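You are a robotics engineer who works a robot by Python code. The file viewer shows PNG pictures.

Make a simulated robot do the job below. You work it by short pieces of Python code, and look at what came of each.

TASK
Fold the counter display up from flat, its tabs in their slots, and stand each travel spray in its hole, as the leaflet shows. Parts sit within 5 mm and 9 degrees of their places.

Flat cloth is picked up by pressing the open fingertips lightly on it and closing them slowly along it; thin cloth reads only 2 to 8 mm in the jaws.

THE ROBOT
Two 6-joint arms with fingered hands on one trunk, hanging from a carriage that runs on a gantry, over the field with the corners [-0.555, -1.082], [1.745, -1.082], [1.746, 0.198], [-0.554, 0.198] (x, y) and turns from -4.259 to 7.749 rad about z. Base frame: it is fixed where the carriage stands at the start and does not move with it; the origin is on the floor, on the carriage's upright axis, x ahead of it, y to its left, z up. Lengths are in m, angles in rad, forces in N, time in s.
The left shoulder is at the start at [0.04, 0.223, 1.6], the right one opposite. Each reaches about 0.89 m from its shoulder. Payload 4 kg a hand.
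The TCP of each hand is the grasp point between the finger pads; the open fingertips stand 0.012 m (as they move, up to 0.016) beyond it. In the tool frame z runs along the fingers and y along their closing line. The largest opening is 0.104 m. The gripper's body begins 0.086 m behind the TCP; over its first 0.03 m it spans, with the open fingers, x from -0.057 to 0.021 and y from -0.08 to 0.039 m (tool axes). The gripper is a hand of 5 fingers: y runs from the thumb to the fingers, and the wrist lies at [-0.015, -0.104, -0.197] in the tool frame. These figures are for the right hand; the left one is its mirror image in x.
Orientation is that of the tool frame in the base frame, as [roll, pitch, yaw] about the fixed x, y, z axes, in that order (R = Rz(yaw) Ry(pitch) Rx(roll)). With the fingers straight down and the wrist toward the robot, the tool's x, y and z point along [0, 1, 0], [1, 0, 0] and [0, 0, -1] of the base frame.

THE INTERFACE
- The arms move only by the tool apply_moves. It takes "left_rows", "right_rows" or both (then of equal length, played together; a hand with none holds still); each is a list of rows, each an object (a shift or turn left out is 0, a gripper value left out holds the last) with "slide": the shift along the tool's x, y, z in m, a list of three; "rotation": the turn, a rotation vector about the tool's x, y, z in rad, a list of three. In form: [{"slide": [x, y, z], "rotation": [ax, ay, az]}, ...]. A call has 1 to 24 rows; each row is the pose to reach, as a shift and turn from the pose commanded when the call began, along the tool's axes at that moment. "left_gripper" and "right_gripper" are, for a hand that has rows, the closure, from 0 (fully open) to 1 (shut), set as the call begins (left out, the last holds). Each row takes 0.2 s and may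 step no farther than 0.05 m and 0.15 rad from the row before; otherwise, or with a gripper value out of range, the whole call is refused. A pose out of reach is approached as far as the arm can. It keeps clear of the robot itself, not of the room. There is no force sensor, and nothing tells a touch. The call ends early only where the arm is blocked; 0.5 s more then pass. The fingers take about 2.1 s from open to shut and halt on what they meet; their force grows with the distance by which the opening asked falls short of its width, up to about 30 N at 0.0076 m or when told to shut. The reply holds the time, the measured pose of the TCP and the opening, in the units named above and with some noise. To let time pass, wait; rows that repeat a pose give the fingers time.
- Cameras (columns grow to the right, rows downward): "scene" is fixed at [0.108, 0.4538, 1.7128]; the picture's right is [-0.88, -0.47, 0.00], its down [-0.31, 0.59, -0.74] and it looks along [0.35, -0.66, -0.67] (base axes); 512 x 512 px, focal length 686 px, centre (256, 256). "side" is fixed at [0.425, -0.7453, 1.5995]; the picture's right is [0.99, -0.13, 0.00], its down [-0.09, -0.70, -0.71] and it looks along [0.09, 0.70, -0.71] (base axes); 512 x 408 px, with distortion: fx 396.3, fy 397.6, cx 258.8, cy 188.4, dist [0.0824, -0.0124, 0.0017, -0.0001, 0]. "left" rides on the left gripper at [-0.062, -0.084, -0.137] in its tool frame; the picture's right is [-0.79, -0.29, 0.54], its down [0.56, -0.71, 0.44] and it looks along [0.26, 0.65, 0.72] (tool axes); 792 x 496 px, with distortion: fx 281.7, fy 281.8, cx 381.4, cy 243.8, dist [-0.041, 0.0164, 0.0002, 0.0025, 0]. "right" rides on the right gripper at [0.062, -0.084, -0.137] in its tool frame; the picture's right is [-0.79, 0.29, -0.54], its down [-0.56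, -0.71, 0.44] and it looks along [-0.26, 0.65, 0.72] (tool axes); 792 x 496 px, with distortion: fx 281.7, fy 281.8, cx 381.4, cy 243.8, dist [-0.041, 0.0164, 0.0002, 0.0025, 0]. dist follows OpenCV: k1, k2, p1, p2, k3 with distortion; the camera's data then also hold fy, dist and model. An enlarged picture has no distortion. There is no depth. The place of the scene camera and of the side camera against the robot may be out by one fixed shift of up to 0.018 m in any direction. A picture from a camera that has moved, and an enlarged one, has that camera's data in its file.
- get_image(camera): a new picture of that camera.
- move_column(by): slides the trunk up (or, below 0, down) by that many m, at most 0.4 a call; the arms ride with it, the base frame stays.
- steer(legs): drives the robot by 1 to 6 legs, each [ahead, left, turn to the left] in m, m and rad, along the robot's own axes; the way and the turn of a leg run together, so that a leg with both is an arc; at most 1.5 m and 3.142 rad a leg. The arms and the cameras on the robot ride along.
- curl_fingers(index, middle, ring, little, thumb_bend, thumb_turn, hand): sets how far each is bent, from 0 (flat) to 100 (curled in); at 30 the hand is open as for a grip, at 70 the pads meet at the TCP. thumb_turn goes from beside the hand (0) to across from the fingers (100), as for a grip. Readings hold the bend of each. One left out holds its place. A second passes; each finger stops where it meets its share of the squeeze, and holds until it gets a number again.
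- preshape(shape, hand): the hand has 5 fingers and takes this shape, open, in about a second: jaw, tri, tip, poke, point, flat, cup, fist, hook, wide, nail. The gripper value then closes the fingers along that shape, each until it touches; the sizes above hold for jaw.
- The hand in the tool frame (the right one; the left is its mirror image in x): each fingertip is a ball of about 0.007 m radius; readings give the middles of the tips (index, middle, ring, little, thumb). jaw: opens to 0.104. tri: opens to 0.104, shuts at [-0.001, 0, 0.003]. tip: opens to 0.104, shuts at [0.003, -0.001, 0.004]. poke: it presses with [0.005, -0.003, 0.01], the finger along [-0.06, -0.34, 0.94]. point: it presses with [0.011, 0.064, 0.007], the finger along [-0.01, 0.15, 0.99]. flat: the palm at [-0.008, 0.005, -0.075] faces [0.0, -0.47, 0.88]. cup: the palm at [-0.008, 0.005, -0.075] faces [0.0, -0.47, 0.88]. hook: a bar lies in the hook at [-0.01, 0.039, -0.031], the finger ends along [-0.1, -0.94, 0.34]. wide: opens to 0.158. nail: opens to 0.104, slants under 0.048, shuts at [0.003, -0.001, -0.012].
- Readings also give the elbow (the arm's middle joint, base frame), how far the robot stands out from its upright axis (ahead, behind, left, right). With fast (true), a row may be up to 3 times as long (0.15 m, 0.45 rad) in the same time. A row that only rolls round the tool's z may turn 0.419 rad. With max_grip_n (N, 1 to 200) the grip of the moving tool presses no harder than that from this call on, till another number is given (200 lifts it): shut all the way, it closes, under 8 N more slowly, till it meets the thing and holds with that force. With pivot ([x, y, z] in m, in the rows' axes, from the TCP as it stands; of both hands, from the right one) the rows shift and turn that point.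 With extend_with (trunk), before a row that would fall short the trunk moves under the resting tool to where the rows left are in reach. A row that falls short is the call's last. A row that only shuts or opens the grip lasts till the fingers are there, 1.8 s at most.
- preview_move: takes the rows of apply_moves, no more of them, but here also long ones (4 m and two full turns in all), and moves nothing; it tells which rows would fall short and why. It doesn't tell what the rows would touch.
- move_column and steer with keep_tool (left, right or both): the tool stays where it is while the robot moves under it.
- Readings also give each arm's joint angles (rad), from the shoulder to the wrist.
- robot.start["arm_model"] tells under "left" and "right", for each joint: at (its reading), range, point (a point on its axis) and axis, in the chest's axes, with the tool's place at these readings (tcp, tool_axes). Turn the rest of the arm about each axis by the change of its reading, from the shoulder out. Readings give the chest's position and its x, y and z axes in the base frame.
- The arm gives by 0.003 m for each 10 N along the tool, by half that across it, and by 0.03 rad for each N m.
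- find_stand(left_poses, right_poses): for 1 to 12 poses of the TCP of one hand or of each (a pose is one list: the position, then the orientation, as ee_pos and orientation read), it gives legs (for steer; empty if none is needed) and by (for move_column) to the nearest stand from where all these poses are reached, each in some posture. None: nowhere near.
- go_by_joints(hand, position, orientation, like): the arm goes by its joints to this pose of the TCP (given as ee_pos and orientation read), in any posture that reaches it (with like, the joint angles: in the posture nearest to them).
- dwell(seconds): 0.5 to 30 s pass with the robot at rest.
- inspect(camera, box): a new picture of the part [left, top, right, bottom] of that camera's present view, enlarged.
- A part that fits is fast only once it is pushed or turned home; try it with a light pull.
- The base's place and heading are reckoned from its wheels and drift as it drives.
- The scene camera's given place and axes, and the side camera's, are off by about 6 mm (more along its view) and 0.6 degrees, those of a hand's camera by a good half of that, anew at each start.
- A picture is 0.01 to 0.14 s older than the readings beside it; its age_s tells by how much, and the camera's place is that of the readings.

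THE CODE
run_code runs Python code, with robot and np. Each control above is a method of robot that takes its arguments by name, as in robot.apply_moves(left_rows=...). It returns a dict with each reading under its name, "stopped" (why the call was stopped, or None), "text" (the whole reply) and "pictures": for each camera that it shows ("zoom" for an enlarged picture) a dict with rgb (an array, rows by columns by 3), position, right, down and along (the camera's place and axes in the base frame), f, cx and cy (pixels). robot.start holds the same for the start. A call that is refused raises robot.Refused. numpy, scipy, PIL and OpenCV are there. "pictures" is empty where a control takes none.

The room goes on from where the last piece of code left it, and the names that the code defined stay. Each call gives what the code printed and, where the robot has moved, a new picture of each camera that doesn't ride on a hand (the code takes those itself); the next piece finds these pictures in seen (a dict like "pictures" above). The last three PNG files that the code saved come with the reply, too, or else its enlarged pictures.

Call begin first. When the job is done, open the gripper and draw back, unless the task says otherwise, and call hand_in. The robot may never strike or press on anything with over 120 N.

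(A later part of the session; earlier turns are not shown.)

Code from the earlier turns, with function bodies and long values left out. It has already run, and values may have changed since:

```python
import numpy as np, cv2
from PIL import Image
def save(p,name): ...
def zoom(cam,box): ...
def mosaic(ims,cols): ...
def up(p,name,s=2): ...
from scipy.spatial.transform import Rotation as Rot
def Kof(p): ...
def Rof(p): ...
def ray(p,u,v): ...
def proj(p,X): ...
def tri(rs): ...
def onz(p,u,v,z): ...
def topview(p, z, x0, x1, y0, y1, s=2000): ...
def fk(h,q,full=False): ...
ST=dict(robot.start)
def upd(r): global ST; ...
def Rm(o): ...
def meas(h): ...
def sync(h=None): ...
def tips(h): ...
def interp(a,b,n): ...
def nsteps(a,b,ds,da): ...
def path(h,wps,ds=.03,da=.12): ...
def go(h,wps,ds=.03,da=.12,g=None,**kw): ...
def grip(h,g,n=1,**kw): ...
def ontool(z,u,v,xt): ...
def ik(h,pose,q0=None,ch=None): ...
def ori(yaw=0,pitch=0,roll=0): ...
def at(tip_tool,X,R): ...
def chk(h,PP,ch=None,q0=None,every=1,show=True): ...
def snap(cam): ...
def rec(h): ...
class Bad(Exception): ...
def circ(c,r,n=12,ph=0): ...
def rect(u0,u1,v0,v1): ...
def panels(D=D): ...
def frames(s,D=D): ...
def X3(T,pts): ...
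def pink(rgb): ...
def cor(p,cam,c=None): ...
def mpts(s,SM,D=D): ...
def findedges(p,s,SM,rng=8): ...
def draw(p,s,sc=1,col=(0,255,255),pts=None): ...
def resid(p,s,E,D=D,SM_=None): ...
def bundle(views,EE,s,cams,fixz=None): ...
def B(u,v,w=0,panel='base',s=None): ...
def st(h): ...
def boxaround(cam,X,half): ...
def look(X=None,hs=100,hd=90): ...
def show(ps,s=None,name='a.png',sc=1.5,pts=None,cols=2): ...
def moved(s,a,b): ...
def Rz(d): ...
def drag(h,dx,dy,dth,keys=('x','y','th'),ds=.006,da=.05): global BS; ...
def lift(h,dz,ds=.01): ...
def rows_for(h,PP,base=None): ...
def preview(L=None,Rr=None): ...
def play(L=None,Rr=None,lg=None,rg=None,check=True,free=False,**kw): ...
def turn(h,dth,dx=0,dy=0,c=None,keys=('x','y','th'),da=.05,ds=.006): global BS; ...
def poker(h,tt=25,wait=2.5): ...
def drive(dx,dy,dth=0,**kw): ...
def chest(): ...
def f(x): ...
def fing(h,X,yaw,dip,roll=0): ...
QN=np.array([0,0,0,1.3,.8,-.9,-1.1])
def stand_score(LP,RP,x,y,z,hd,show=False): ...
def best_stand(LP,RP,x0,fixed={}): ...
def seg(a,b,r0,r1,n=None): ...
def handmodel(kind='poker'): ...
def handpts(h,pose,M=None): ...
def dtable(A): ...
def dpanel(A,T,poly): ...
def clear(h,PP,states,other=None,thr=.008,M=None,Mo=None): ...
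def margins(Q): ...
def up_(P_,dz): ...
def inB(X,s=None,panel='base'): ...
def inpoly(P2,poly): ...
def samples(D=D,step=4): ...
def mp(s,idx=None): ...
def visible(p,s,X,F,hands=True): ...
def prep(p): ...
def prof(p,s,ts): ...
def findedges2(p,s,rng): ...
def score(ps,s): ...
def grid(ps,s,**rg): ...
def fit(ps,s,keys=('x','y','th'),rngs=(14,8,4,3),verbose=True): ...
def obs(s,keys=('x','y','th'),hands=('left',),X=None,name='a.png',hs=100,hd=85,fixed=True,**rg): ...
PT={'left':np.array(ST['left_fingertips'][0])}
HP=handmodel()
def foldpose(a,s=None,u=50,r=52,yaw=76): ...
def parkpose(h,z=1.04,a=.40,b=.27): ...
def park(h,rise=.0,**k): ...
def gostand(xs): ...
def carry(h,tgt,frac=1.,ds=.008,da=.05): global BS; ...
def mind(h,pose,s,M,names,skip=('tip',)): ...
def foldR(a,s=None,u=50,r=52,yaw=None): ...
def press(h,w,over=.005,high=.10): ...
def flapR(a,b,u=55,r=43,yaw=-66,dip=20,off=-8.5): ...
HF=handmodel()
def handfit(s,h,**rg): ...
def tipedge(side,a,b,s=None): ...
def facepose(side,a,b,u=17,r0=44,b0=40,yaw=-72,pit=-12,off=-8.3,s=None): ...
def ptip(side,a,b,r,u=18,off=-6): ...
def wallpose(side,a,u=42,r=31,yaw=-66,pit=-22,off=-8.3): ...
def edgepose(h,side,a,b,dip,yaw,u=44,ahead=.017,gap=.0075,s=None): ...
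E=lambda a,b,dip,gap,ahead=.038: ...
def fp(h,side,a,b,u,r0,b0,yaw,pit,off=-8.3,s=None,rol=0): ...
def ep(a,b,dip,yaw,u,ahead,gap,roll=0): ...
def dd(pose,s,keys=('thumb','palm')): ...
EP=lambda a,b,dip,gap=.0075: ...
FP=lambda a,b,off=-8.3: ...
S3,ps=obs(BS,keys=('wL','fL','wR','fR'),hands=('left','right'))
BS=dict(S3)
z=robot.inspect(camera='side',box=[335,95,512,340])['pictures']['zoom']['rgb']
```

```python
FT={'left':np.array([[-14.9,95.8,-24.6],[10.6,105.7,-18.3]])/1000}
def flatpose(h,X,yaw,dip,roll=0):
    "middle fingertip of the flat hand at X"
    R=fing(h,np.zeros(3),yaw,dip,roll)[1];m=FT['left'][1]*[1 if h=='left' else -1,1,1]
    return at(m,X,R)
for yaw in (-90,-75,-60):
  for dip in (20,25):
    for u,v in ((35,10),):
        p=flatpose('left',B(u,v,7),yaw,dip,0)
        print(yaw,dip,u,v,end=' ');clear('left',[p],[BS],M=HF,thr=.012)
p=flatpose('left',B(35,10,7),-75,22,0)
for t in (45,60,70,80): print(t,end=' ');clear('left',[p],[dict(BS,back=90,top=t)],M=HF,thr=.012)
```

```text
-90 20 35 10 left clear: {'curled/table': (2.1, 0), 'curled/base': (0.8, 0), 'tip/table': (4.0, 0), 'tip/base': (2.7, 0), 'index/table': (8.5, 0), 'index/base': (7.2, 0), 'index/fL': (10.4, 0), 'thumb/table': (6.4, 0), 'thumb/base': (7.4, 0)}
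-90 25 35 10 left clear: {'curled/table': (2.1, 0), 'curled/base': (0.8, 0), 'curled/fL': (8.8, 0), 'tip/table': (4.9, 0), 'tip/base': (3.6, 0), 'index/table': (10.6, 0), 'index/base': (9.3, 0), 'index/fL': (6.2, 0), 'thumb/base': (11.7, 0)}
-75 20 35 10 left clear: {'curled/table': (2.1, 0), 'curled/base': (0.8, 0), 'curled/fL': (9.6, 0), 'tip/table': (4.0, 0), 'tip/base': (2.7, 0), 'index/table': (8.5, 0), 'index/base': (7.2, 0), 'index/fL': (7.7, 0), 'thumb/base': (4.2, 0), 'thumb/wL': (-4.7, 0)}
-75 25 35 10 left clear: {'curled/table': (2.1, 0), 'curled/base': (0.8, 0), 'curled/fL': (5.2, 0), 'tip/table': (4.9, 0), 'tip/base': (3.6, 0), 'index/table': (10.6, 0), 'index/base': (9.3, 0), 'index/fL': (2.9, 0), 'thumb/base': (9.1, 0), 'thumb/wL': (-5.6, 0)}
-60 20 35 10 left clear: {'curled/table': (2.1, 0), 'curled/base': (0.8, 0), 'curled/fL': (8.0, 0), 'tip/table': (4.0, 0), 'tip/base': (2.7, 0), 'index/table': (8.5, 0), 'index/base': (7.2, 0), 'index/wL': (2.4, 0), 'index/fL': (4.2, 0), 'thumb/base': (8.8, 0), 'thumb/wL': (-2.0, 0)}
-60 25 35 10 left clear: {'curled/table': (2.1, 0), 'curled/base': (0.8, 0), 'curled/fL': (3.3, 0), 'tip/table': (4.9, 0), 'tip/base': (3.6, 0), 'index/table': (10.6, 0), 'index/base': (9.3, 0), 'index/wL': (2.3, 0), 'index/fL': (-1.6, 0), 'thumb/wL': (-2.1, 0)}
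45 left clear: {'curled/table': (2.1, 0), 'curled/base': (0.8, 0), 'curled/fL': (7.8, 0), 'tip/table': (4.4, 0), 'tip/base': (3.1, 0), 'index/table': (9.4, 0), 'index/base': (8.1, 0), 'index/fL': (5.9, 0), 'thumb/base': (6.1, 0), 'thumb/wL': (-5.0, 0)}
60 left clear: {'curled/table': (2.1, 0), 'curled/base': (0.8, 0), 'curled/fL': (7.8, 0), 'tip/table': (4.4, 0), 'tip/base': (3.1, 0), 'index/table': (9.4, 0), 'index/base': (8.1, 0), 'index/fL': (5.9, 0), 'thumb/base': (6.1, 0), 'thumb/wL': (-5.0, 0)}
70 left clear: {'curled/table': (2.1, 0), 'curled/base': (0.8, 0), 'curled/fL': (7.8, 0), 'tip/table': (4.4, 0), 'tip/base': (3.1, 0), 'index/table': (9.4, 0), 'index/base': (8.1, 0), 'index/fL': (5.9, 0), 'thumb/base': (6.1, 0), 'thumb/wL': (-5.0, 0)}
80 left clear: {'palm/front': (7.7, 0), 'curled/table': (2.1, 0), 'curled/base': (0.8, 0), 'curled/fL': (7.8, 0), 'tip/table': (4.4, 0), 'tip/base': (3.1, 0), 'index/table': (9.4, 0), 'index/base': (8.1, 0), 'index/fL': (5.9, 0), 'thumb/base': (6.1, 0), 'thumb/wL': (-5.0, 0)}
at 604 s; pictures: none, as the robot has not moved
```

```python
def pk(bk,tp=0,r=100,v=62,yaw=45,dip=12,off=-8.3,roll=0):
    s=dict(BS,back=bk,top=tp);return fing('right',B(-r,v,off,'top',s),yaw,dip,roll)
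def tp_(bk,tp,r=58,v=10,yaw=70,pit=-40,off=-8.3):
    s=dict(BS,back=bk,top=tp);return at(PT['right'],B(-46.5-r,v,off,'top',s),ori(yaw,pit))
HFp=flatpose('left',B(42,-8,7),-70,22,0)
clear('left',[HFp],[dict(BS,back=90,top=70)],M=HF,thr=.012)
for u,pit in((30,-12),(45,-20),(55,-25)):
  HPp=at(PT['left'],B(u,-1,7),ori(-72,pit))
  for t in (0,30,45,60): print(u,pit,t,end=' ');clear('left',[HPp],[dict(BS,back=90,top=t)],M=HP,thr=.010)
RP=[pk(0,off=-25),pk(45),pk(90)]
RT=[tp_(75,0),tp_(90,45,pit=-30),tp_(90,90,pit=-15)]
xs=best_stand([HFp],RP+RT,[-0.13,-0.05,1.42,-10])
xs2=best_stand([at(PT['left'],B(45,-1,7),ori(-72,-20))],RP+RT,[-0.13,-0.05,1.42,-10])
```

```text
left clear: {'curled/table': (2.1, 0), 'curled/base': (0.8, 0), 'tip/table': (4.4, 0), 'tip/base': (3.1, 0), 'index/table': (9.4, 0), 'index/base': (8.1, 0), 'index/fL': (6.5, 0), 'thumb/base': (1.8, 0), 'thumb/wL': (5.1, 0)}
30 -12 0 left clear: {'curled/fR': (9.2, 0), 'tip/table': (0.8, 0), 'tip/base': (-0.5, 0), 'index/fL': (2.6, 0), 'thumb/table': (8.5, 0), 'thumb/base': (7.2, 0), 'thumb/fL': (6.5, 0)}
30 -12 30 left clear: {'curled/fR': (9.2, 0), 'tip/table': (0.8, 0), 'tip/base': (-0.5, 0), 'index/fL': (2.6, 0), 'thumb/table': (8.5, 0), 'thumb/base': (7.2, 0), 'thumb/fL': (6.5, 0)}
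30 -12 45 left clear: {'curled/fR': (9.2, 0), 'tip/table': (0.8, 0), 'tip/base': (-0.5, 0), 'index/fL': (2.6, 0), 'thumb/table': (8.5, 0), 'thumb/base': (7.2, 0), 'thumb/fL': (6.5, 0)}
30 -12 60 left clear: {'palm/top': (7.5, 0), 'palm/front': (-5.6, 0), 'curled/fR': (9.2, 0), 'curled/top': (5.0, 0), 'curled/front': (0.2, 0), 'tip/table': (0.8, 0), 'tip/base': (-0.5, 0), 'index/fL': (2.6, 0), 'index/top': (1.9, 0), 'index/front': (-0.8, 0), 'thumb/table': (8.5, 0), 'thumb/base': (7.2, 0), 'thumb/fL': (6.5, 0)}
45 -20 0 left clear: {'tip/table': (0.8, 0), 'tip/base': (-0.5, 0), 'index/fL': (1.2, 0), 'thumb/table': (-0.1, 0), 'thumb/base': (5.8, 0)}
45 -20 30 left clear: {'tip/table': (0.8, 0), 'tip/base': (-0.5, 0), 'index/fL': (1.2, 0), 'thumb/table': (-0.1, 0), 'thumb/base': (5.8, 0)}
45 -20 45 left clear: {'tip/table': (0.8, 0), 'tip/base': (-0.5, 0), 'index/fL': (1.2, 0), 'thumb/table': (-0.1, 0), 'thumb/base': (5.8, 0)}
45 -20 60 left clear: {'tip/table': (0.8, 0), 'tip/base': (-0.5, 0), 'index/fL': (1.2, 0), 'thumb/table': (-0.1, 0), 'thumb/base': (5.8, 0)}
55 -25 0 left clear: {'curled/table': (5.5, 0), 'tip/table': (0.8, 0), 'tip/base': (-0.5, 0), 'index/base': (9.2, 0), 'index/fL': (8.2, 0), 'thumb/table': (-5.4, 0), 'thumb/base': (8.4, 0)}
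55 -25 30 left clear: {'curled/table': (5.5, 0), 'tip/table': (0.8, 0), 'tip/base': (-0.5, 0), 'index/base': (9.2, 0), 'index/fL': (8.2, 0), 'thumb/table': (-5.4, 0), 'thumb/base': (8.4, 0)}
55 -25 45 left clear: {'curled/table': (5.5, 0), 'tip/table': (0.8, 0), 'tip/base': (-0.5, 0), 'index/base': (9.2, 0), 'index/fL': (8.2, 0), 'thumb/table': (-5.4, 0), 'thumb/base': (8.4, 0)}
55 -25 60 left clear: {'curled/table': (5.5, 0), 'tip/table': (0.8, 0), 'tip/base': (-0.5, 0), 'index/base': (9.2, 0), 'index/fL': (8.2, 0), 'thumb/table': (-5.4, 0), 'thumb/base': (8.4, 0)}
   left [ 0.5  -0.1   0.    0.74  0.97 -1.09 -1.66] 0.0
   right [ 0.04  0.3   0.    1.05  1.75 -0.8  -1.81] 0.0
   right [-0.15  0.29  0.    1.59  1.38 -0.74 -1.3 ] 0.0
   right [-0.18  0.1   0.    1.76  1.06 -0.81 -1.11] 0.0
   right [ 0.32  0.27  0.    1.11  1.63 -1.26 -1.63] 0.0
   right [ 0.28  0.09  0.    1.34  1.21 -1.23 -1.37] 0.0
   right [ 0.31 -0.06  0.    1.33  0.79 -1.29 -1.24] 0.0
stand [-0.1366 -0.018   1.3957  3.497 ] score 0.9625787921018971
   left [ 0.58 -0.05  0.    0.63  1.05 -1.05 -1.67] 0.0
   right [ 0.3   0.23  0.    0.65  1.74 -0.92 -2.03] 0.0
   right [ 0.    0.2   0.    1.4   1.36 -0.86 -1.42] 0.0
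   right [-0.06  0.03  0.    1.6   1.08 -0.89 -1.24] 0.0
   right [ 0.57  0.17  0.    0.68  1.55 -1.34 -1.84] 0.0
   right [ 0.43  0.    0.    1.07  1.18 -1.26 -1.52] 0.0
   right [ 0.45 -0.13  0.    1.07  0.77 -1.25 -1.38] 0.0
stand [-0.1456 -0.0059  1.4134 -2.5692] score 0.7112213056038771
at 604 s; pictures: none, as the robot has not moved
```

```python
dz=ST['chest position'][2]-xs[2];print(dz)
park('right',z=1.02+dz);park('left',z=1.02+dz)
gostand(xs);sync()
upd(robot.preshape(shape='flat',hand='left'));poker('right')
st('left');st('right');print(ST['left_joint angles'],ST['right_joint angles'])
```

```text
0.14499345629374827
robot [-0.1419, -0.0177, 0.064] [-0.1402, -0.0156, 1.5401] [0.998, 0.0634, 0.0] 
[-0.1388, -0.0156, 1.3955]
cmd [0.2455 0.2792 1.0212] d [-2.1  0.9  0. ] rot [0. 0. 0.] tipz [1046.8 1041.8 1044.8 1057.2 1068.4] loc [[-14.9, 95.9, -25.6], [9.6, 105.9, -20.5], [-39.6, 56.8, -47.2]]
cmd [ 0.275  -0.2578  1.0212] d [-0.1  0.1 -0.5] rot [ 2.  1. -0.] tipz [1045.5 1078.4 1082.6 1087.9 1064.7] loc [[15.5, 97.1, -25.1], [-9.6, -7.3, -57.7], [31.4, 38.3, -44.1]]
[-0.105, 0.414, 0.0, 2.327, 0.663, -1.524, -0.232] [-0.113, 0.412, 0.0, 2.334, 0.66, -1.524, -0.227]
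at 618 s; pictures: scene, side
```

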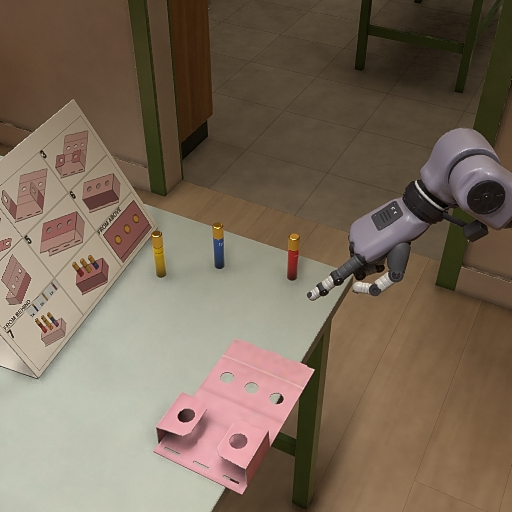

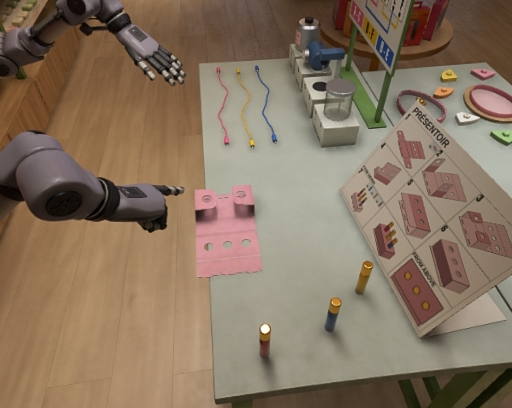

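```python
BS,ps=obs(BS,keys=('wL','fL','wR','fR'),hands=('left','right'),name=None)
HFP=lambda u,w=7,v=-8: flatpose('left',B(u,v,w),-72,23,-4)
W=[HFP(105,60),HFP(105,15),HFP(75,15),HFP(42,13),HFP(42,7)]
for w in W: clear('left',[w],[BS],M=HF,thr=.02)
print(preview(path('left',W,.03,.12),None)[:100])
go('left',[HFP(105,100),HFP(105,40)],free=True);go('left',[HFP(105,16)],ds=.01,free=True);st('left')
print([inB(t,BS,'base') for t in tips('left')])
```

```text
{'x': 0.4237, 'y': -0.0754, 'z': 0.8223, 'th': 89.9, 'wL': 93.5, 'fL': 89.1, 'wR': 88.9, 'fR': 85.0} n [341, 319, 337, 196] med 0.46
left clear: {}
left clear: {'curled/table': (10.1, 0), 'curled/base': (16.8, 0), 'tip/table': (14.2, 0), 'index/table': (19.4, 0)}
left clear: {'curled/table': (10.1, 0), 'curled/base': (8.8, 0), 'tip/table': (14.2, 0), 'tip/base': (12.9, 0), 'tip/fL': (13.4, 0), 'index/table': (19.4, 0), 'index/base': (18.3, 0), 'index/fL': (14.8, 0)}
left clear: {'curled/table': (8.1, 0), 'curled/base': (6.8, 0), 'curled/fL': (11.2, 0), 'curled/fR': (17.7, 0), 'tip/table': (12.2, 0), 'tip/base': (10.9, 0), 'tip/fL': (13.3, 0), 'index/table': (17.4, 0), 'index/base': (16.1, 0), 'index/fL': (-0.9, 0), 'thumb/base': (12.3, 0), 'thumb/wL': (5.9, 0), 'thumb/fL': (7.0, 0)}
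left clear: {'curled/table': (2.1, 0), 'curled/base': (0.8, 0), 'curled/fL': (14.5, 0), 'tip/table': (6.2, 0), 'tip/base': (4.9, 0), 'tip/fL': (19.3, 0), 'index/table': (11.4, 0), 'index/base': (10.1, 0), 'index/fL': (4.2, 0), 'thumb/table': (17.6, 0), 'thumb/base': (6.9, 0), 'thumb/wL': (6.1, 0), 'thumb/fL': (12.7, 0)}
every row is in reach
left fingertips at the last pose, as now bent (base frame): [[0.402, -0.03, 0.
cmd [0.3867 0.115  0.7883] d [-0.9  1.1 -1.5] rot [ 1.  2. -3.] tipz [841.4 838.  836.9 839.8 851.6] loc [[-14.9, 95.9, -25.6], [9.6, 105.9, -20.5], [-39.6, 56.8, -47.2]]
[array([[108.9317,  21.2084,  19.1334]]), array([[106.5802,  -5.4217,  15.7328]]), array([[122.7504, -26.7336,  14.5755]]), array([[155.3804, -40.928 ,  17.5166]]), array([[142.2547,  58.5091,  29.3166]])]
at 622 s; pictures: scene, side, 1010_zoom.png, 1011_zoom.png
```

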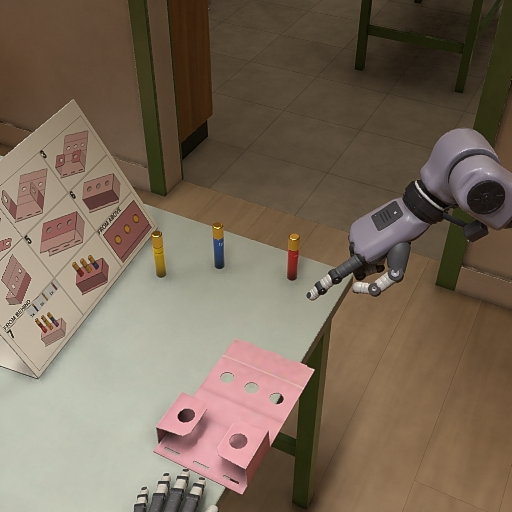

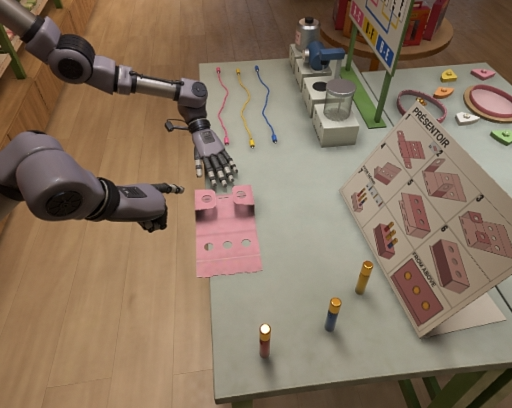

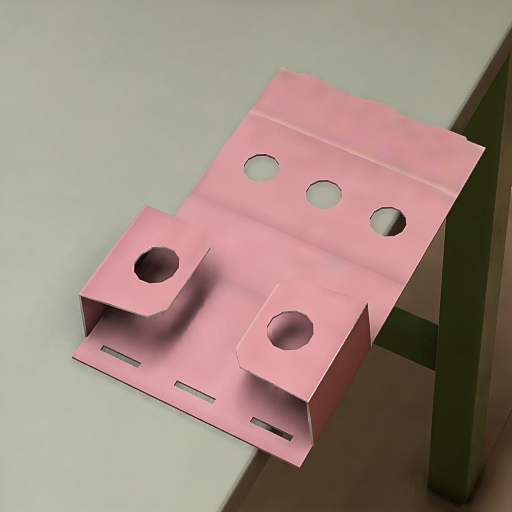

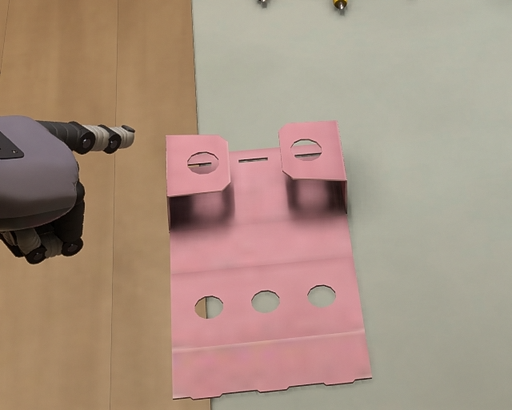

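```python
HFP=lambda u,w=7,v=-9: flatpose('left',B(u,v,w),-73,21.5,-2)
for w in [HFP(75,13),HFP(45,11),HFP(45,7)]: clear('left',[w],[BS],M=HF,thr=.012)
go('left',[HFP(100,14),HFP(75,13),HFP(45,11)],ds=.008);st('left')
go('left',[HFP(45,7),HFP(45,3)],ds=.002);st('left')
print([inB(t,BS,'base').round(1) for t in tips('left')])
S2,ps=obs(BS,keys=('wL','fL'),hands=('left','right'))
```

```text
left clear: {'curled/table': (8.1, 0), 'curled/base': (6.8, 0), 'tip/table': (11.1, 0), 'tip/base': (9.8, 0)}
left clear: {'curled/table': (6.1, 0), 'curled/base': (4.8, 0), 'tip/table': (9.1, 0), 'tip/base': (7.8, 0), 'index/fL': (4.4, 0), 'thumb/base': (9.4, 0), 'thumb/wL': (11.4, 0)}
left clear: {'curled/table': (2.1, 0), 'curled/base': (0.8, 0), 'tip/table': (5.1, 0), 'tip/base': (3.8, 0), 'index/table': (10.0, 0), 'index/base': (8.7, 0), 'index/fL': (8.0, 0), 'thumb/base': (5.9, 0), 'thumb/wL': (11.5, 0)}
cmd [0.3926 0.055  0.7812] d [-0.1  0.2 -0.4] rot [ 3. -2.  5.] tipz [837.1 834.9 834.5 837.6 845.3] loc [[-14.9, 95.9, -25.6], [9.6, 105.9, -20.5], [-39.6, 56.8, -47.2]]
cmd [0.3926 0.055  0.7732] d [-3.   1.7  1.8] rot [ 4. -3.  5.] tipz [831.3 829.1 828.7 831.9 839.4] loc [[-14.9, 95.9, -25.6], [9.6, 105.9, -20.5], [-39.6, 56.8, -47.2]]
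[array([[49.9, 21.4,  9. ]]), array([[47. , -5.3,  6.8]]), array([[ 62.7, -26.9,   6.4]]), array([[ 95.1, -41.7,   9.6]]), array([[84.1, 58.4, 17.1]])]
{'x': 0.4235, 'y': -0.0753, 'z': 0.8223, 'th': 89.9, 'wL': 93.9, 'fL': 89.0, 'wR': 88.9, 'fR': 85.0} n [321, 330, 205, 252] med 0.51
at 626 s; pictures: scene, side, a.png
```

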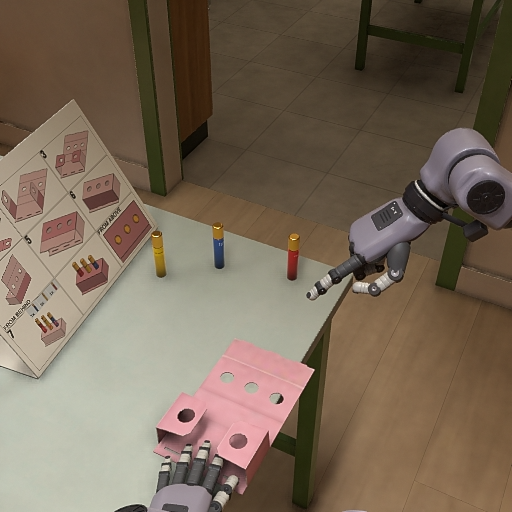

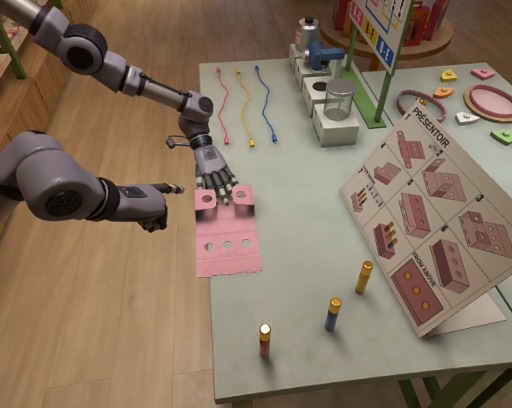

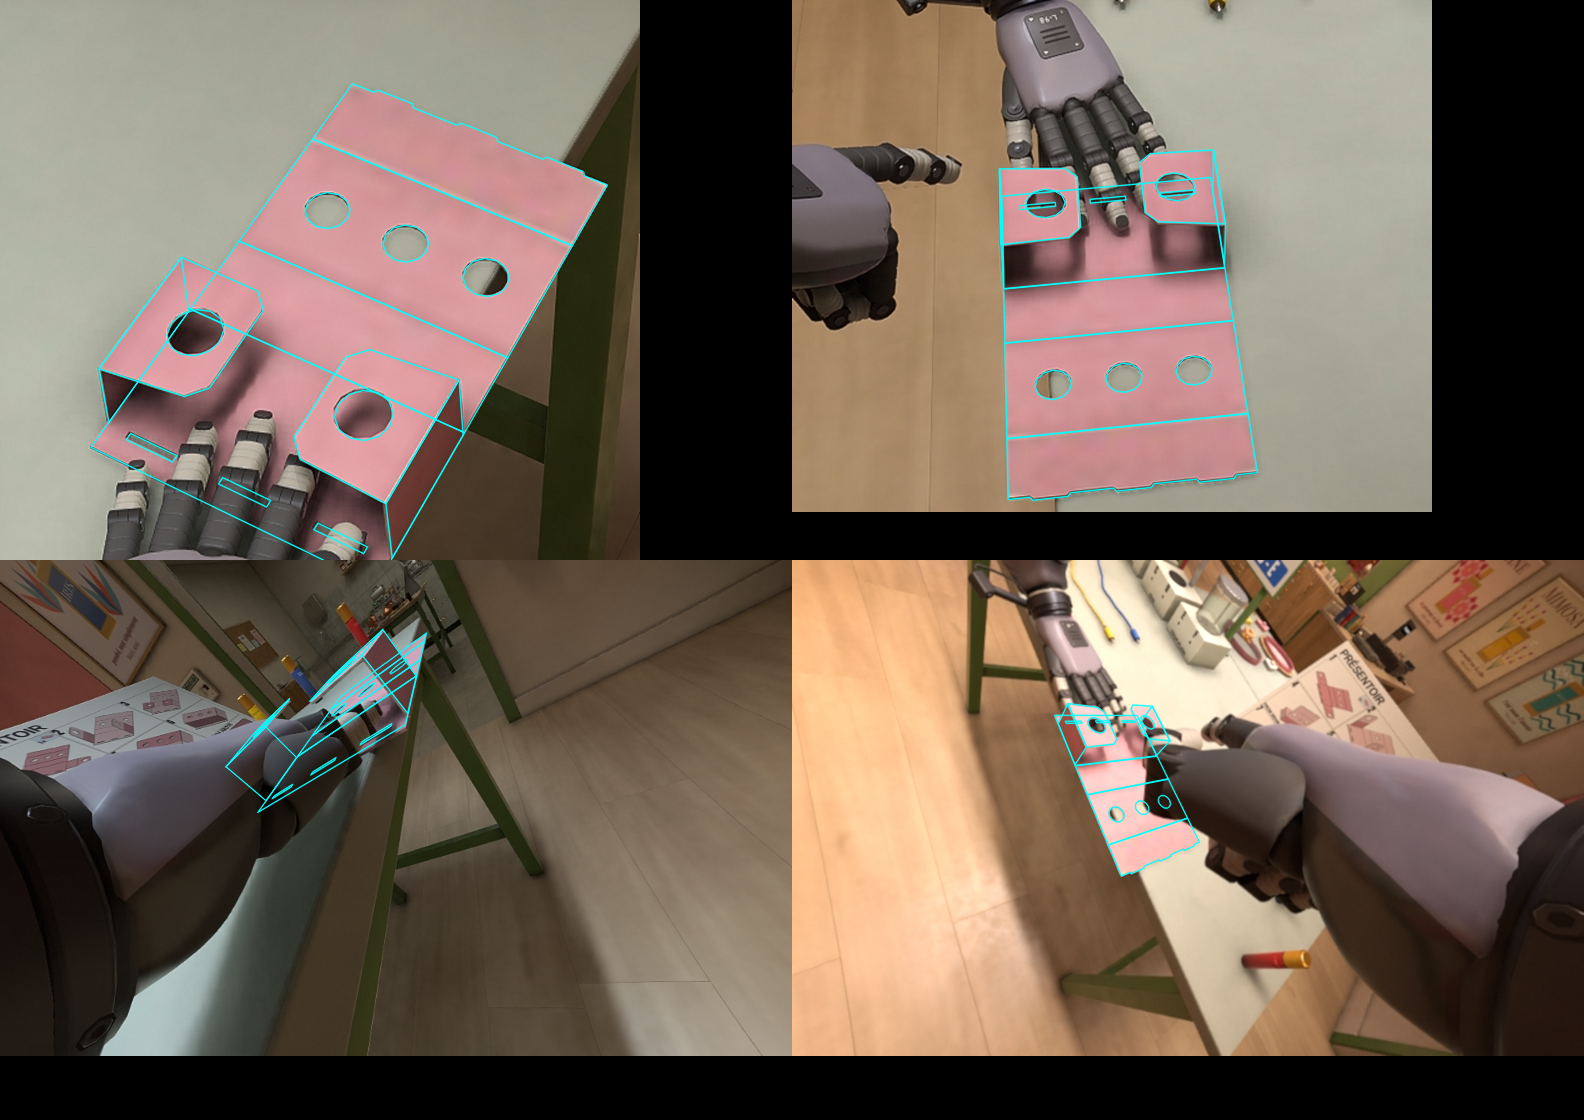

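```python
go('left',[HFP(45,-2)],ds=.0025);upd(robot.dwell(seconds=.5));st('left')
print([inB(t,BS,'base').round(1) for t in tips('left')])
def under(v,w,yaw=42,dip=10,r=105): return fing('right',B(-r,v,w),yaw,dip)
W=[under(110,40),under(110,-22),under(61,-22),under(61,-12)]
for w in W: clear('right',[w],[BS],thr=.015)
PK=lambda bk,v=61,r=105,off=-10,yaw=42,dip=10: pk(bk,0,r,v,yaw,dip,off)
bks=[0,10,20,30,45,60,75,90]
for b in bks: print(b,end=' ');clear('right',[PK(b)],[dict(BS,back=b)],thr=.012,other=meas('left'),Mo=HF)
print(preview(None,path('right',W+[PK(b) for b in bks],.05,.15)[:24])[:200])
```

```text
left hand would fall short: row 1, 2, 3 (row 1: the arm is stretched; short by 0.004 m and 0.0 rad; the last pose is in reach with the trunk moved by -0.1 m; with extend_with the robot looks for a place from which the rows are in reach)
left fingertips at the last pose, as now bent (base frame): [[0.404, -0.027, 0.823], [0.431, -0.03, 0.821], [0.452, -0.014, 0.822], [0.467, 0.018, 0.824], [0.367, 0.007, 0.832]]
Traceback (most recent call last):
  File "code115", line 1, in <module>
    go('left',[HFP(45,-2)],ds=.0025);upd(robot.dwell(seconds=.5));st('left')
    ~~^^^^^^^^^^^^^^^^^^^^^^^^^^^^^^
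  File "code8", line 45, in go
    return play(L=PP,lg=g,**kw) if h=='left' else play(Rr=PP,rg=g,**kw)
           ~~~~^^^^^^^^^^^^^^^^
  File "code22", line 6, in play
    if not t.startswith('every row is in reach'): print(t[:600]);raise Bad('preview')
                                                                 ^^^^^^^^^^^^^^^^^^^^
Bad: preview
at 626 s; pictures: scene, side
```

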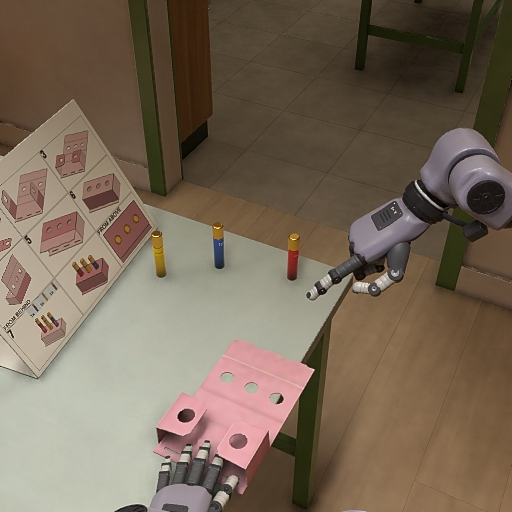

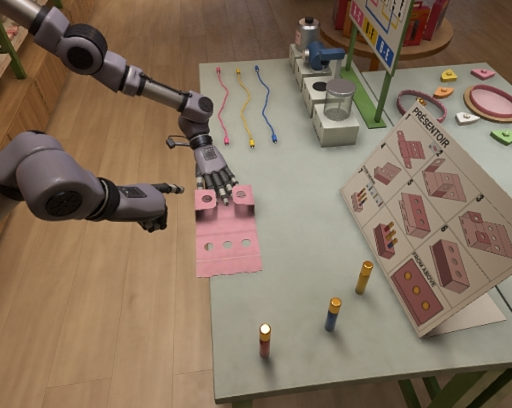

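```python
print(ST['left_joint angles'],ST['chest position'])
go('left',[HFP(45,9)],ds=.003)
r=upd(robot.move_column(by=-.035,keep_tool='both'));print(r.get('stopped'));st('left');st('right');sync()
print(ST['left_joint angles'],ST['chest position'])
print(preview([HFP(45,-3)],None)[:100])
```

```text
[0.705, -0.077, 0.0, 0.347, 1.082, -1.049, -1.843] [-0.1388, -0.0157, 1.3958]
None
cmd [0.3926 0.055  0.7792] d [-0.2  0.3 -1.3] rot [ 4. -3.  5.] tipz [834.2 832.  831.6 834.8 842.3] loc [[-14.9, 95.9, -25.6], [9.6, 105.9, -20.5], [-39.6, 56.8, -47.2]]
cmd [ 0.275  -0.2578  1.0212] d [ 0.6  0.2 -1.4] rot [0. 0. 0.] tipz [1044.2 1077.5 1081.8 1087.1 1066.6] loc [[15.4, 96.3, -24.8], [-9.6, -7.3, -57.7], [33.5, 38.8, -47.0]]
[0.873, -0.072, 0.0, 0.038, 1.173, -0.993, -1.991] [-0.1395, -0.0146, 1.3848]
every row is in reach
left fingertips at the last pose, as now bent (base frame): [[0.404, -0.027, 0
at 628 s; pictures: scene, side
```

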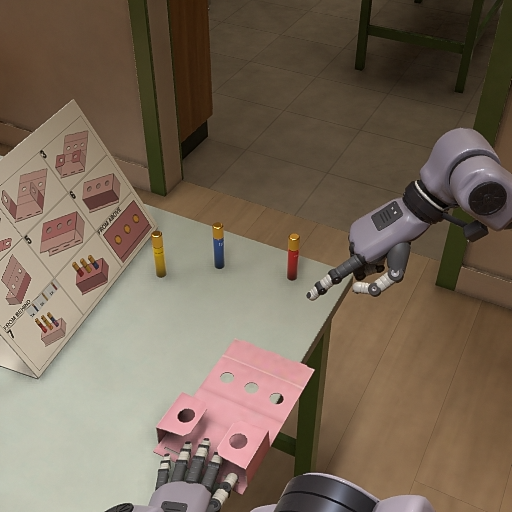

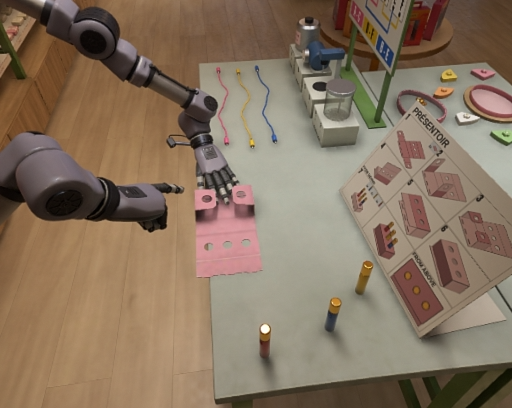

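```python
print(r['text'])
am=robot.start['arm_model']['left'];print([ (j['range']) for j in am['joints']] if 'joints' in am else am)
W=[HFP(45,11),HFP(75,13),HFP(105,16),HFP(140,30),HFP(160,100)]
print(preview(path('left',W,.03,.12),None)[:400])
```

```text
clock: 627.9
left_ee_pos: [0.3924, 0.0553, 0.7779]
left_orientation: [2.804, 0.028, 0.315]
left_grip_width: 0.0961
left_shape: flat
left_bend: [1.0, 0.0, 0.0, 0.0, 70.0, 0.0]
left_fingertips: [[-0.0149, 0.0959, -0.0256], [0.0096, 0.1059, -0.0205], [0.0351, 0.0983, -0.0235], [0.0591, 0.0749, -0.0358], [-0.0396, 0.0568, -0.0472]]
left_joint angles: [0.873, -0.072, 0.0, 0.038, 1.173, -0.993, -1.991]
left_elbow: [0.1691, 0.2018, 1.1875]
left hand out of reach, approached as far as the arm can: row 1
right_ee_pos: [0.2756, -0.2576, 1.0198]
right_orientation: [-3.138, 0.001, 2.245]
right_grip_width: 0.0496
right_shape: fingers
right_bend: [0.0, 100.0, 100.0, 100.0, 100.0, 26.0]
right_fingertips: [[0.0154, 0.0963, -0.0248], [-0.0096, -0.0073, -0.0577], [-0.0262, -0.0095, -0.0619], [-0.0424, -0.011, -0.0672], [0.0335, 0.0388, -0.047]]
right_joint angles: [-0.099, 0.428, 0.0, 2.354, 0.674, -1.546, -0.202]
right_elbow: [-0.0793, -0.3774, 1.0709]
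trunk travel left (down, up): [-0.557, 0.243]
robot x, y, heading: [-0.1419, -0.0177, 0.064]
stands out: [0.618, 0.094, 0.282, 0.435]
chest position: [-0.1395, -0.0146, 1.3848]
chest axes: [[0.998, 0.0634, 0.0001], [-0.0634, 0.998, 0.0], [-0.0001, 0.0, 1.0]]
{'at': [0.37158, 0.33912, 0.0, 1.2706, 0.38624, -1.01543, -0.11589], 'range': [[-1.15192, 2.96706], [-0.40143, 2.56563], [0.0, 0.0], [0.03491, 2.51327], [-2.86234, 2.86234], [-2.00713, 2.00713], [-3.00197, 3.00197]], 'point': [[0.04, 0.1524, 0.0], [0.04, 0.223, 0.0], [0.0754, 0.2573, -0.0907], [0.1861, 0.3374, -0.2914], [0.2856, 0.3568, -0.3114], [0.488, 0.4396, -0.2975], [0.5211, 0.4396, -0.3414]], 'axis': [[0.0, -1.0, 0.0], [0.9317, 0.0, 0.3632], [0.0, 0.0, 0.0], [0.1208, -0.9431, -0.3099], [-0.9913, -0.0984, -0.0871], [0.0924, -0.9933, 0.0696], [-0.6019, -0.0001, 0.7986]], 'slides': [False, False, False, False, False, False, False], 'tcp': [0.5925, 0.4246, -0.4947], 'tool_axes': [[-0.0001, 1.0, 0.0], [1.0, 0.0001, 0.0001], [0.0001, 0.0, -1.0]]}
left hand would fall short: row 7, 8, 9, 10 (row 7: joint 3 at its end (1 is at the shoulder); short by 0.02 m and 0.0 rad; another posture of the arm reaches the last pose; with extend_with the robot looks for a place from which the rows are in reach)
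left fingertips at the last pose, as now bent (base frame): [[0.405, 0.088, 0.926], [0.432, 0.085, 0.924], [0.454, 0.101, 0.924], [0.469, 0.133, 0.
at 628 s; pictures: scene, side
```

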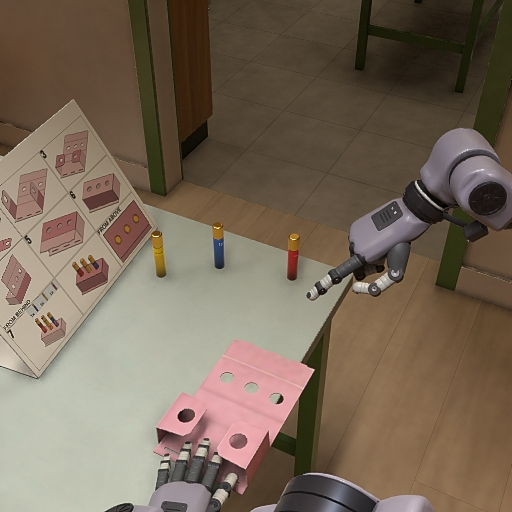

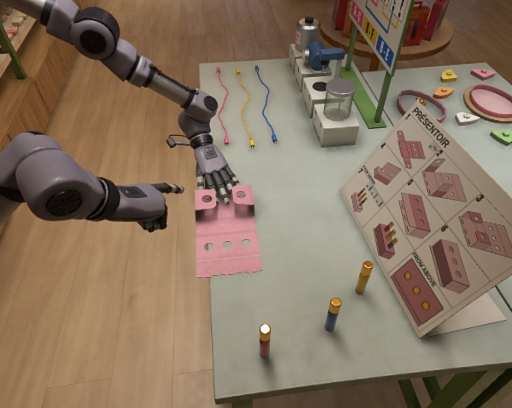

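```python
go('left',[HFP(45,11),HFP(75,13),HFP(105,16),HFP(135,25)],ds=.01);st('left');print(ST['left_joint angles'])
upd(robot.move_column(by=.14));sync()
tgt=HFP(170,200);tgt=(tgt[0]+[-.06,0,0],tgt[1])
q,e=ik('left',tgt,QN,chest());print(q,e)
r=upd(robot.go_by_joints(hand='left',position=tgt[0].tolist(),orientation=Rot.from_matrix(tgt[1]).as_euler('xyz').tolist(),like=[float(x) for x in q]));sync();print(r.get('stopped'),ST['left_joint angles'],ST['chest position']);st('left')
```

```text
cmd [0.3928 0.145  0.7952] d [ 0.7  1.1 -1.2] rot [-1.  8. -5.] tipz [850.6 848.1 847.4 850.2 858.9] loc [[-14.9, 95.9, -25.6], [9.6, 105.9, -20.5], [-39.6, 56.8, -47.2]]
[0.899, 0.066, 0.0, 0.045, 1.189, -1.145, -2.014]
[ 0.261   0.1546  0.      1.3015  1.1284 -1.415  -1.434 ] 1.7284938059415622e-11
None [0.257, 0.157, 0.0, 1.314, 1.127, -1.412, -1.426] [-0.1397, -0.0144, 1.5233]
cmd [0.3335 0.18   0.9699] d [0. 0. 0.] rot [0. 0. 0.] tipz [1026.4 1024.2 1023.8 1026.9 1034.4] loc [[-14.9, 95.9, -25.6], [9.6, 105.9, -20.5], [-39.6, 56.8, -47.2]]
at 636 s; pictures: scene, side
```

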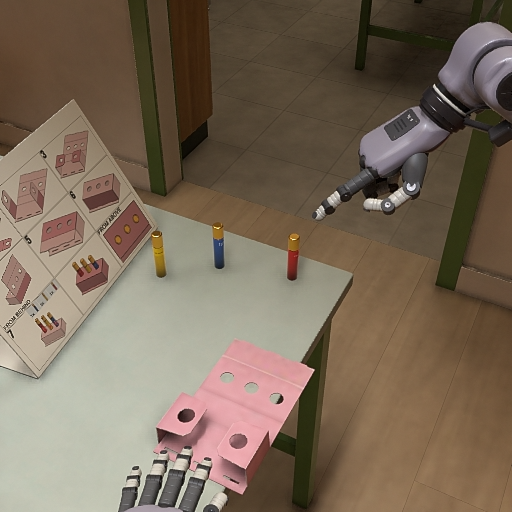

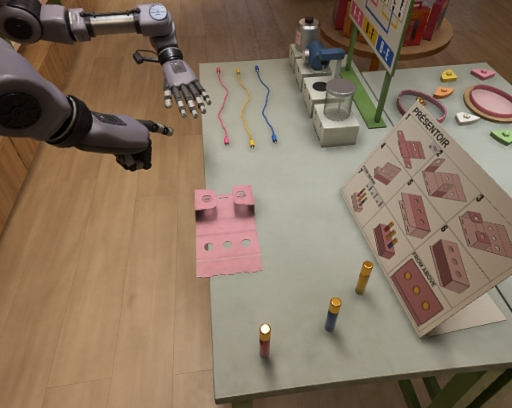

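```python
def under(v,w,yaw=42,dip=10,r=105): return fing('right',B(-r,v,w),yaw,dip)
PK=lambda bk,v=61,r=105,off=-10,yaw=42,dip=10: pk(bk,0,r,v,yaw,dip,off)
LP=[HFP(45,-3),HFP(135,25)];RP=[under(110,40),under(110,-22),under(61,-22),PK(45),PK(90)]
RT=[tp_(75,0),tp_(90,45,pit=-30),tp_(90,90,pit=-15)]
for z in (1.37,1.35): print(z,stand_score(LP,RP+RT,-.1397,-.0144,z,3.63,show=True))
```

```text
left [ 0.56 -0.09  0.    0.69  0.98 -1.15 -1.65] 0.0
   left [ 0.51  0.06  0.    0.87  1.06 -1.31 -1.59] 0.0
   right [-0.31  0.4   0.    1.67  1.61 -0.62 -1.41] 0.0
   right [-0.19  0.35  0.    1.36  1.81 -0.69 -1.73] 0.0
   right [-0.05  0.32  0.    1.22  1.76 -0.73 -1.72] 0.0
   right [-0.2   0.32  0.    1.69  1.37 -0.68 -1.21] 0.0
   right [-0.22  0.09  0.    1.86  1.01 -0.78 -1.02] 0.0
   right [ 0.3   0.29  0.    1.23  1.62 -1.26 -1.53] 0.0
   right [ 0.27  0.1   0.    1.43  1.2  -1.26 -1.29] 0.0
   right [ 0.31 -0.05  0.    1.42  0.78 -1.35 -1.18] 0.0
1.37 0.8509065380030084
   left [ 0.49 -0.1   0.    0.87  0.93 -1.22 -1.55] 0.0
   left [ 0.47  0.06  0.    1.    1.05 -1.36 -1.51] 0.0
   right [-0.34  0.42  0.    1.75  1.55 -0.61 -1.31] 0.0
   right [-0.24  0.36  0.    1.47  1.74 -0.66 -1.63] 0.0
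   right [-0.09  0.34  0.    1.34  1.69 -0.71 -1.6 ] 0.0
   right [-0.22  0.33  0.    1.77  1.31 -0.68 -1.12] 0.0
   right [-0.22  0.09  0.    1.93  0.96 -0.81 -0.95] 0.0
   right [ 0.28  0.31  0.    1.32  1.61 -1.25 -1.46] 0.0
   right [ 0.26  0.11  0.    1.5   1.18 -1.29 -1.22] 0.0
   right [ 0.31 -0.06  0.    1.48  0.77 -1.39 -1.14] 0.0
1.35 0.9651182171408156
at 636 s; pictures: none, as the robot has not moved
```

```python
lift('left',.09,ds=.03)
upd(robot.move_column(by=float(1.352-ST['chest position'][2])));sync();print(ST['chest position'])
BS,ps=obs(BS,keys=('wL','fL','wR','fR'),hands=('left','right'),name=None)
go('left',[HFP(125,90),HFP(110,40)],free=True);go('left',[HFP(105,16)],ds=.01,free=True)
go('left',[HFP(75,13),HFP(45,11)],ds=.008);st('left')
go('left',[HFP(45,7),HFP(45,0)],ds=.002);upd(robot.dwell(seconds=.5));st('left');print(ST['left_joint angles'])
print([inB(t,BS,'base').round(1) for t in tips('left')])
W=[under(110,40),under(110,-22),under(61,-22),under(61,-12)]
for w in W: clear('right',[w],[BS],thr=.015)
bks=[0,10,20,30,45,60,75,90]
for b in bks: print(b,end=' ');clear('right',[PK(b)],[dict(BS,back=b)],thr=.012,other=meas('left'),Mo=HF)
print(preview(None,path('right',W+[PK(b) for b in bks],.05,.15)[:24])[:200])
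S2,ps=obs(BS,keys=('wL','fL'),hands=('left','right'))
```

```text
[-0.1401, -0.0139, 1.3565]
{'x': 0.4236, 'y': -0.0752, 'z': 0.8223, 'th': 89.9, 'wL': 93.6, 'fL': 88.7, 'wR': 88.9, 'fR': 85.4} n [341, 320, 274, 257] med 0.45
cmd [0.3925 0.0551 0.7812] d [-2.3 -0.9 -0.5] rot [-4.  5. -7.] tipz [837.6 835.2 834.5 837.3 845.7] loc [[-14.9, 95.9, -25.6], [9.6, 105.9, -20.5], [-39.6, 56.8, -47.2]]
cmd [0.3925 0.0551 0.7702] d [-1.2 -0.1  0.7] rot [-16.  -5.  -8.] tipz [826.9 827.2 827.4 828.7 836.2] loc [[-14.0, 95.3, -23.8], [10.0, 106.8, -20.7], [-39.6, 56.8, -47.2]]
[0.489, -0.096, 0.0, 0.874, 0.948, -1.227, -1.559]
[array([[49.2, 20. ,  4.6]]), array([[45.1, -6.4,  4.9]]), array([[ 62.1, -27.2,   5.1]]), array([[ 93.3, -42.9,   6.4]]), array([[83.9, 57.4, 13.9]])]
right clear: {}
right clear: {}
right clear: {'tip/table': (8.6, 0), 'tip/top': (12.7, 0), 'index/top': (7.4, 0), 'index/front': (7.4, 0)}
right clear: {'tip/table': (8.6, 0), 'tip/top': (2.7, 0), 'tip/front': (9.4, 0), 'index/top': (-1.8, 0), 'index/front': (-1.8, 0)}
0 right clear: {'tip/table': (8.6, 0), 'tip/top': (0.7, 0), 'tip/front': (8.3, 0), 'index/top': (-3.8, 0), 'index/front': (-3.3, 0)}
10 right clear: {'tip/table': (11.4, 0), 'tip/top': (1.2, 0), 'tip/front': (8.5, 0), 'index/top': (-1.4, 0), 'index/front': (-1.0, 0)}
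20 right clear: {'tip/top': (1.5, 0), 'tip/front': (8.9, 0), 'index/top': (1.0, 0), 'index/front': (1.4, 0)}
30 right clear: {'tip/top': (1.5, 0), 'tip/front': (9.3, 0), 'index/top': (2.9, 0), 'index/front': (3.8, 0)}
45 right clear: {'tip/top': (1.5, 0), 'tip/front': (10.0, 0), 'index/top': (5.4, 0), 'index/front': (7.3, 0)}
60 right clear: {'tip/top': (1.5, 0), 'tip/front': (10.9, 0), 'index/top': (7.6, 0), 'index/front': (10.0, 0)}
75 right clear: {'tip/top': (1.5, 0), 'tip/front': (11.6, 0), 'index/top': (9.4, 0)}
90 right clear: {'tip/top': (1.5, 0), 'tip/front': (11.6, 0), 'index/top': (10.5, 0)}
every row is in reach
right fingertips at the last pose, as now bent (base frame): [[0.363, -0.085, 0.928], [0.302, -0.173, 0.902], [0.31, -0.188, 0.905], [0.317, -0.203, 0.909], [0.306, -0.111, 0.918
{'x': 0.4236, 'y': -0.0752, 'z': 0.8223, 'th': 89.9, 'wL': 93.9, 'fL': 89.2, 'wR': 88.9, 'fR': 85.4} n [321, 329, 173, 250] med 0.45
at 646 s; pictures: scene, side, a.png
```

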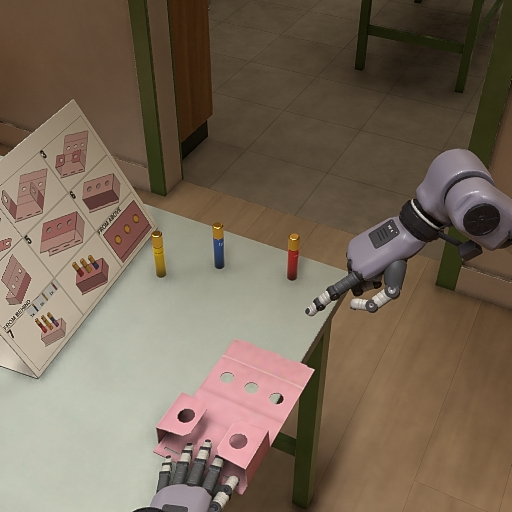

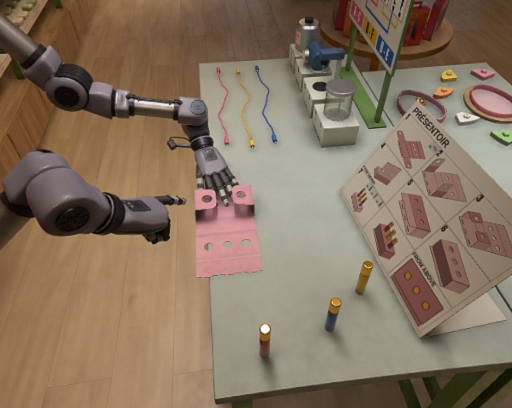

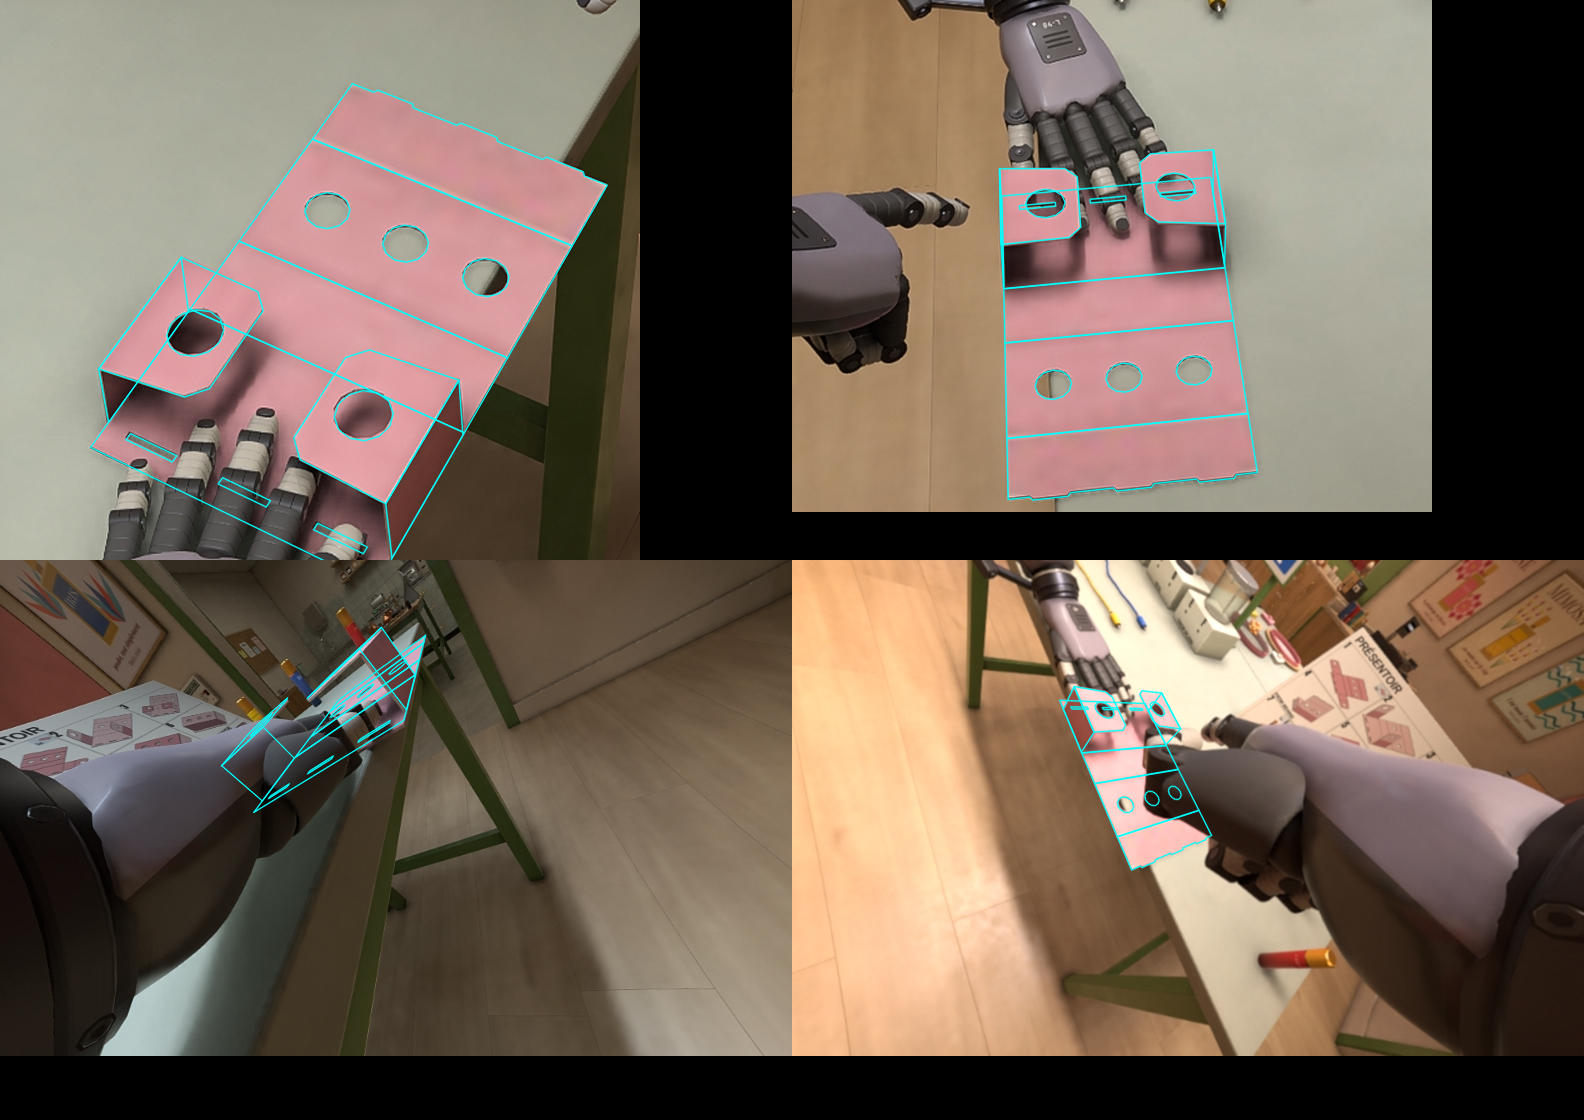

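```python
BS=dict(S2)
U=lambda v,w: under(v,w,r=96)
go('right',[U(115,80),U(115,-24)],free=True);go('right',[U(85,-24)],ds=.015,free=True);go('right',[U(58,-24)],ds=.008,free=True);st('right')
print(inB(tips('right')[0],BS,'base'))
PK=lambda bk,v=58,r=96,off=-10,yaw=42,dip=10,tp=0: pk(bk,tp,r,v,yaw,dip,off)
go('right',[U(58,-14),PK(0),PK(4),PK(8),PK(12)],ds=.004);st('right');st('left')
S2,ps=obs(BS,hands=('left','right'),back=np.arange(-3,40,2),top=np.arange(-10,20,3))
```

```text
cmd [ 0.3236 -0.229   0.7276] d [-0.2 -0.3  0.2] rot [0. 1. 0.] tipz [798.6 773.5 776.  779.7 788.1] loc [[15.4, 96.3, -24.8], [-9.6, -7.3, -57.7], [33.5, 38.8, -47.0]]
[[-96.0792  58.4047 -23.6608]]
cmd [ 0.3237 -0.2289  0.7617] d [0.5 0.4 0. ] rot [0. 1. 0.] tipz [830.1 807.4 809.9 813.6 822. ] loc [[14.8, 95.1, -22.7], [-9.6, -7.3, -57.7], [33.5, 38.8, -47.0]]
cmd [0.3925 0.0551 0.7702] d [-0.8 -1.7  1.7] rot [-13.  -8.  -4.] tipz [830.1 827.4 827.1 829.7 837. ] loc [[-15.3, 96.3, -26.0], [10.1, 106.3, -20.2], [-39.6, 56.8, -47.2]]
grid ['back', 'top'] (np.int64(7), np.int64(5))
{'x': 0.4238, 'y': -0.0758, 'z': 0.8223, 'th': 90.1, 'wL': 93.9, 'fL': 89.2, 'wR': 88.9, 'fR': 85.4, 'back': 7.7, 'top': 5.7} n [321, 329, 176, 202] med 0.8
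at 654 s; pictures: scene, side, a.png
```

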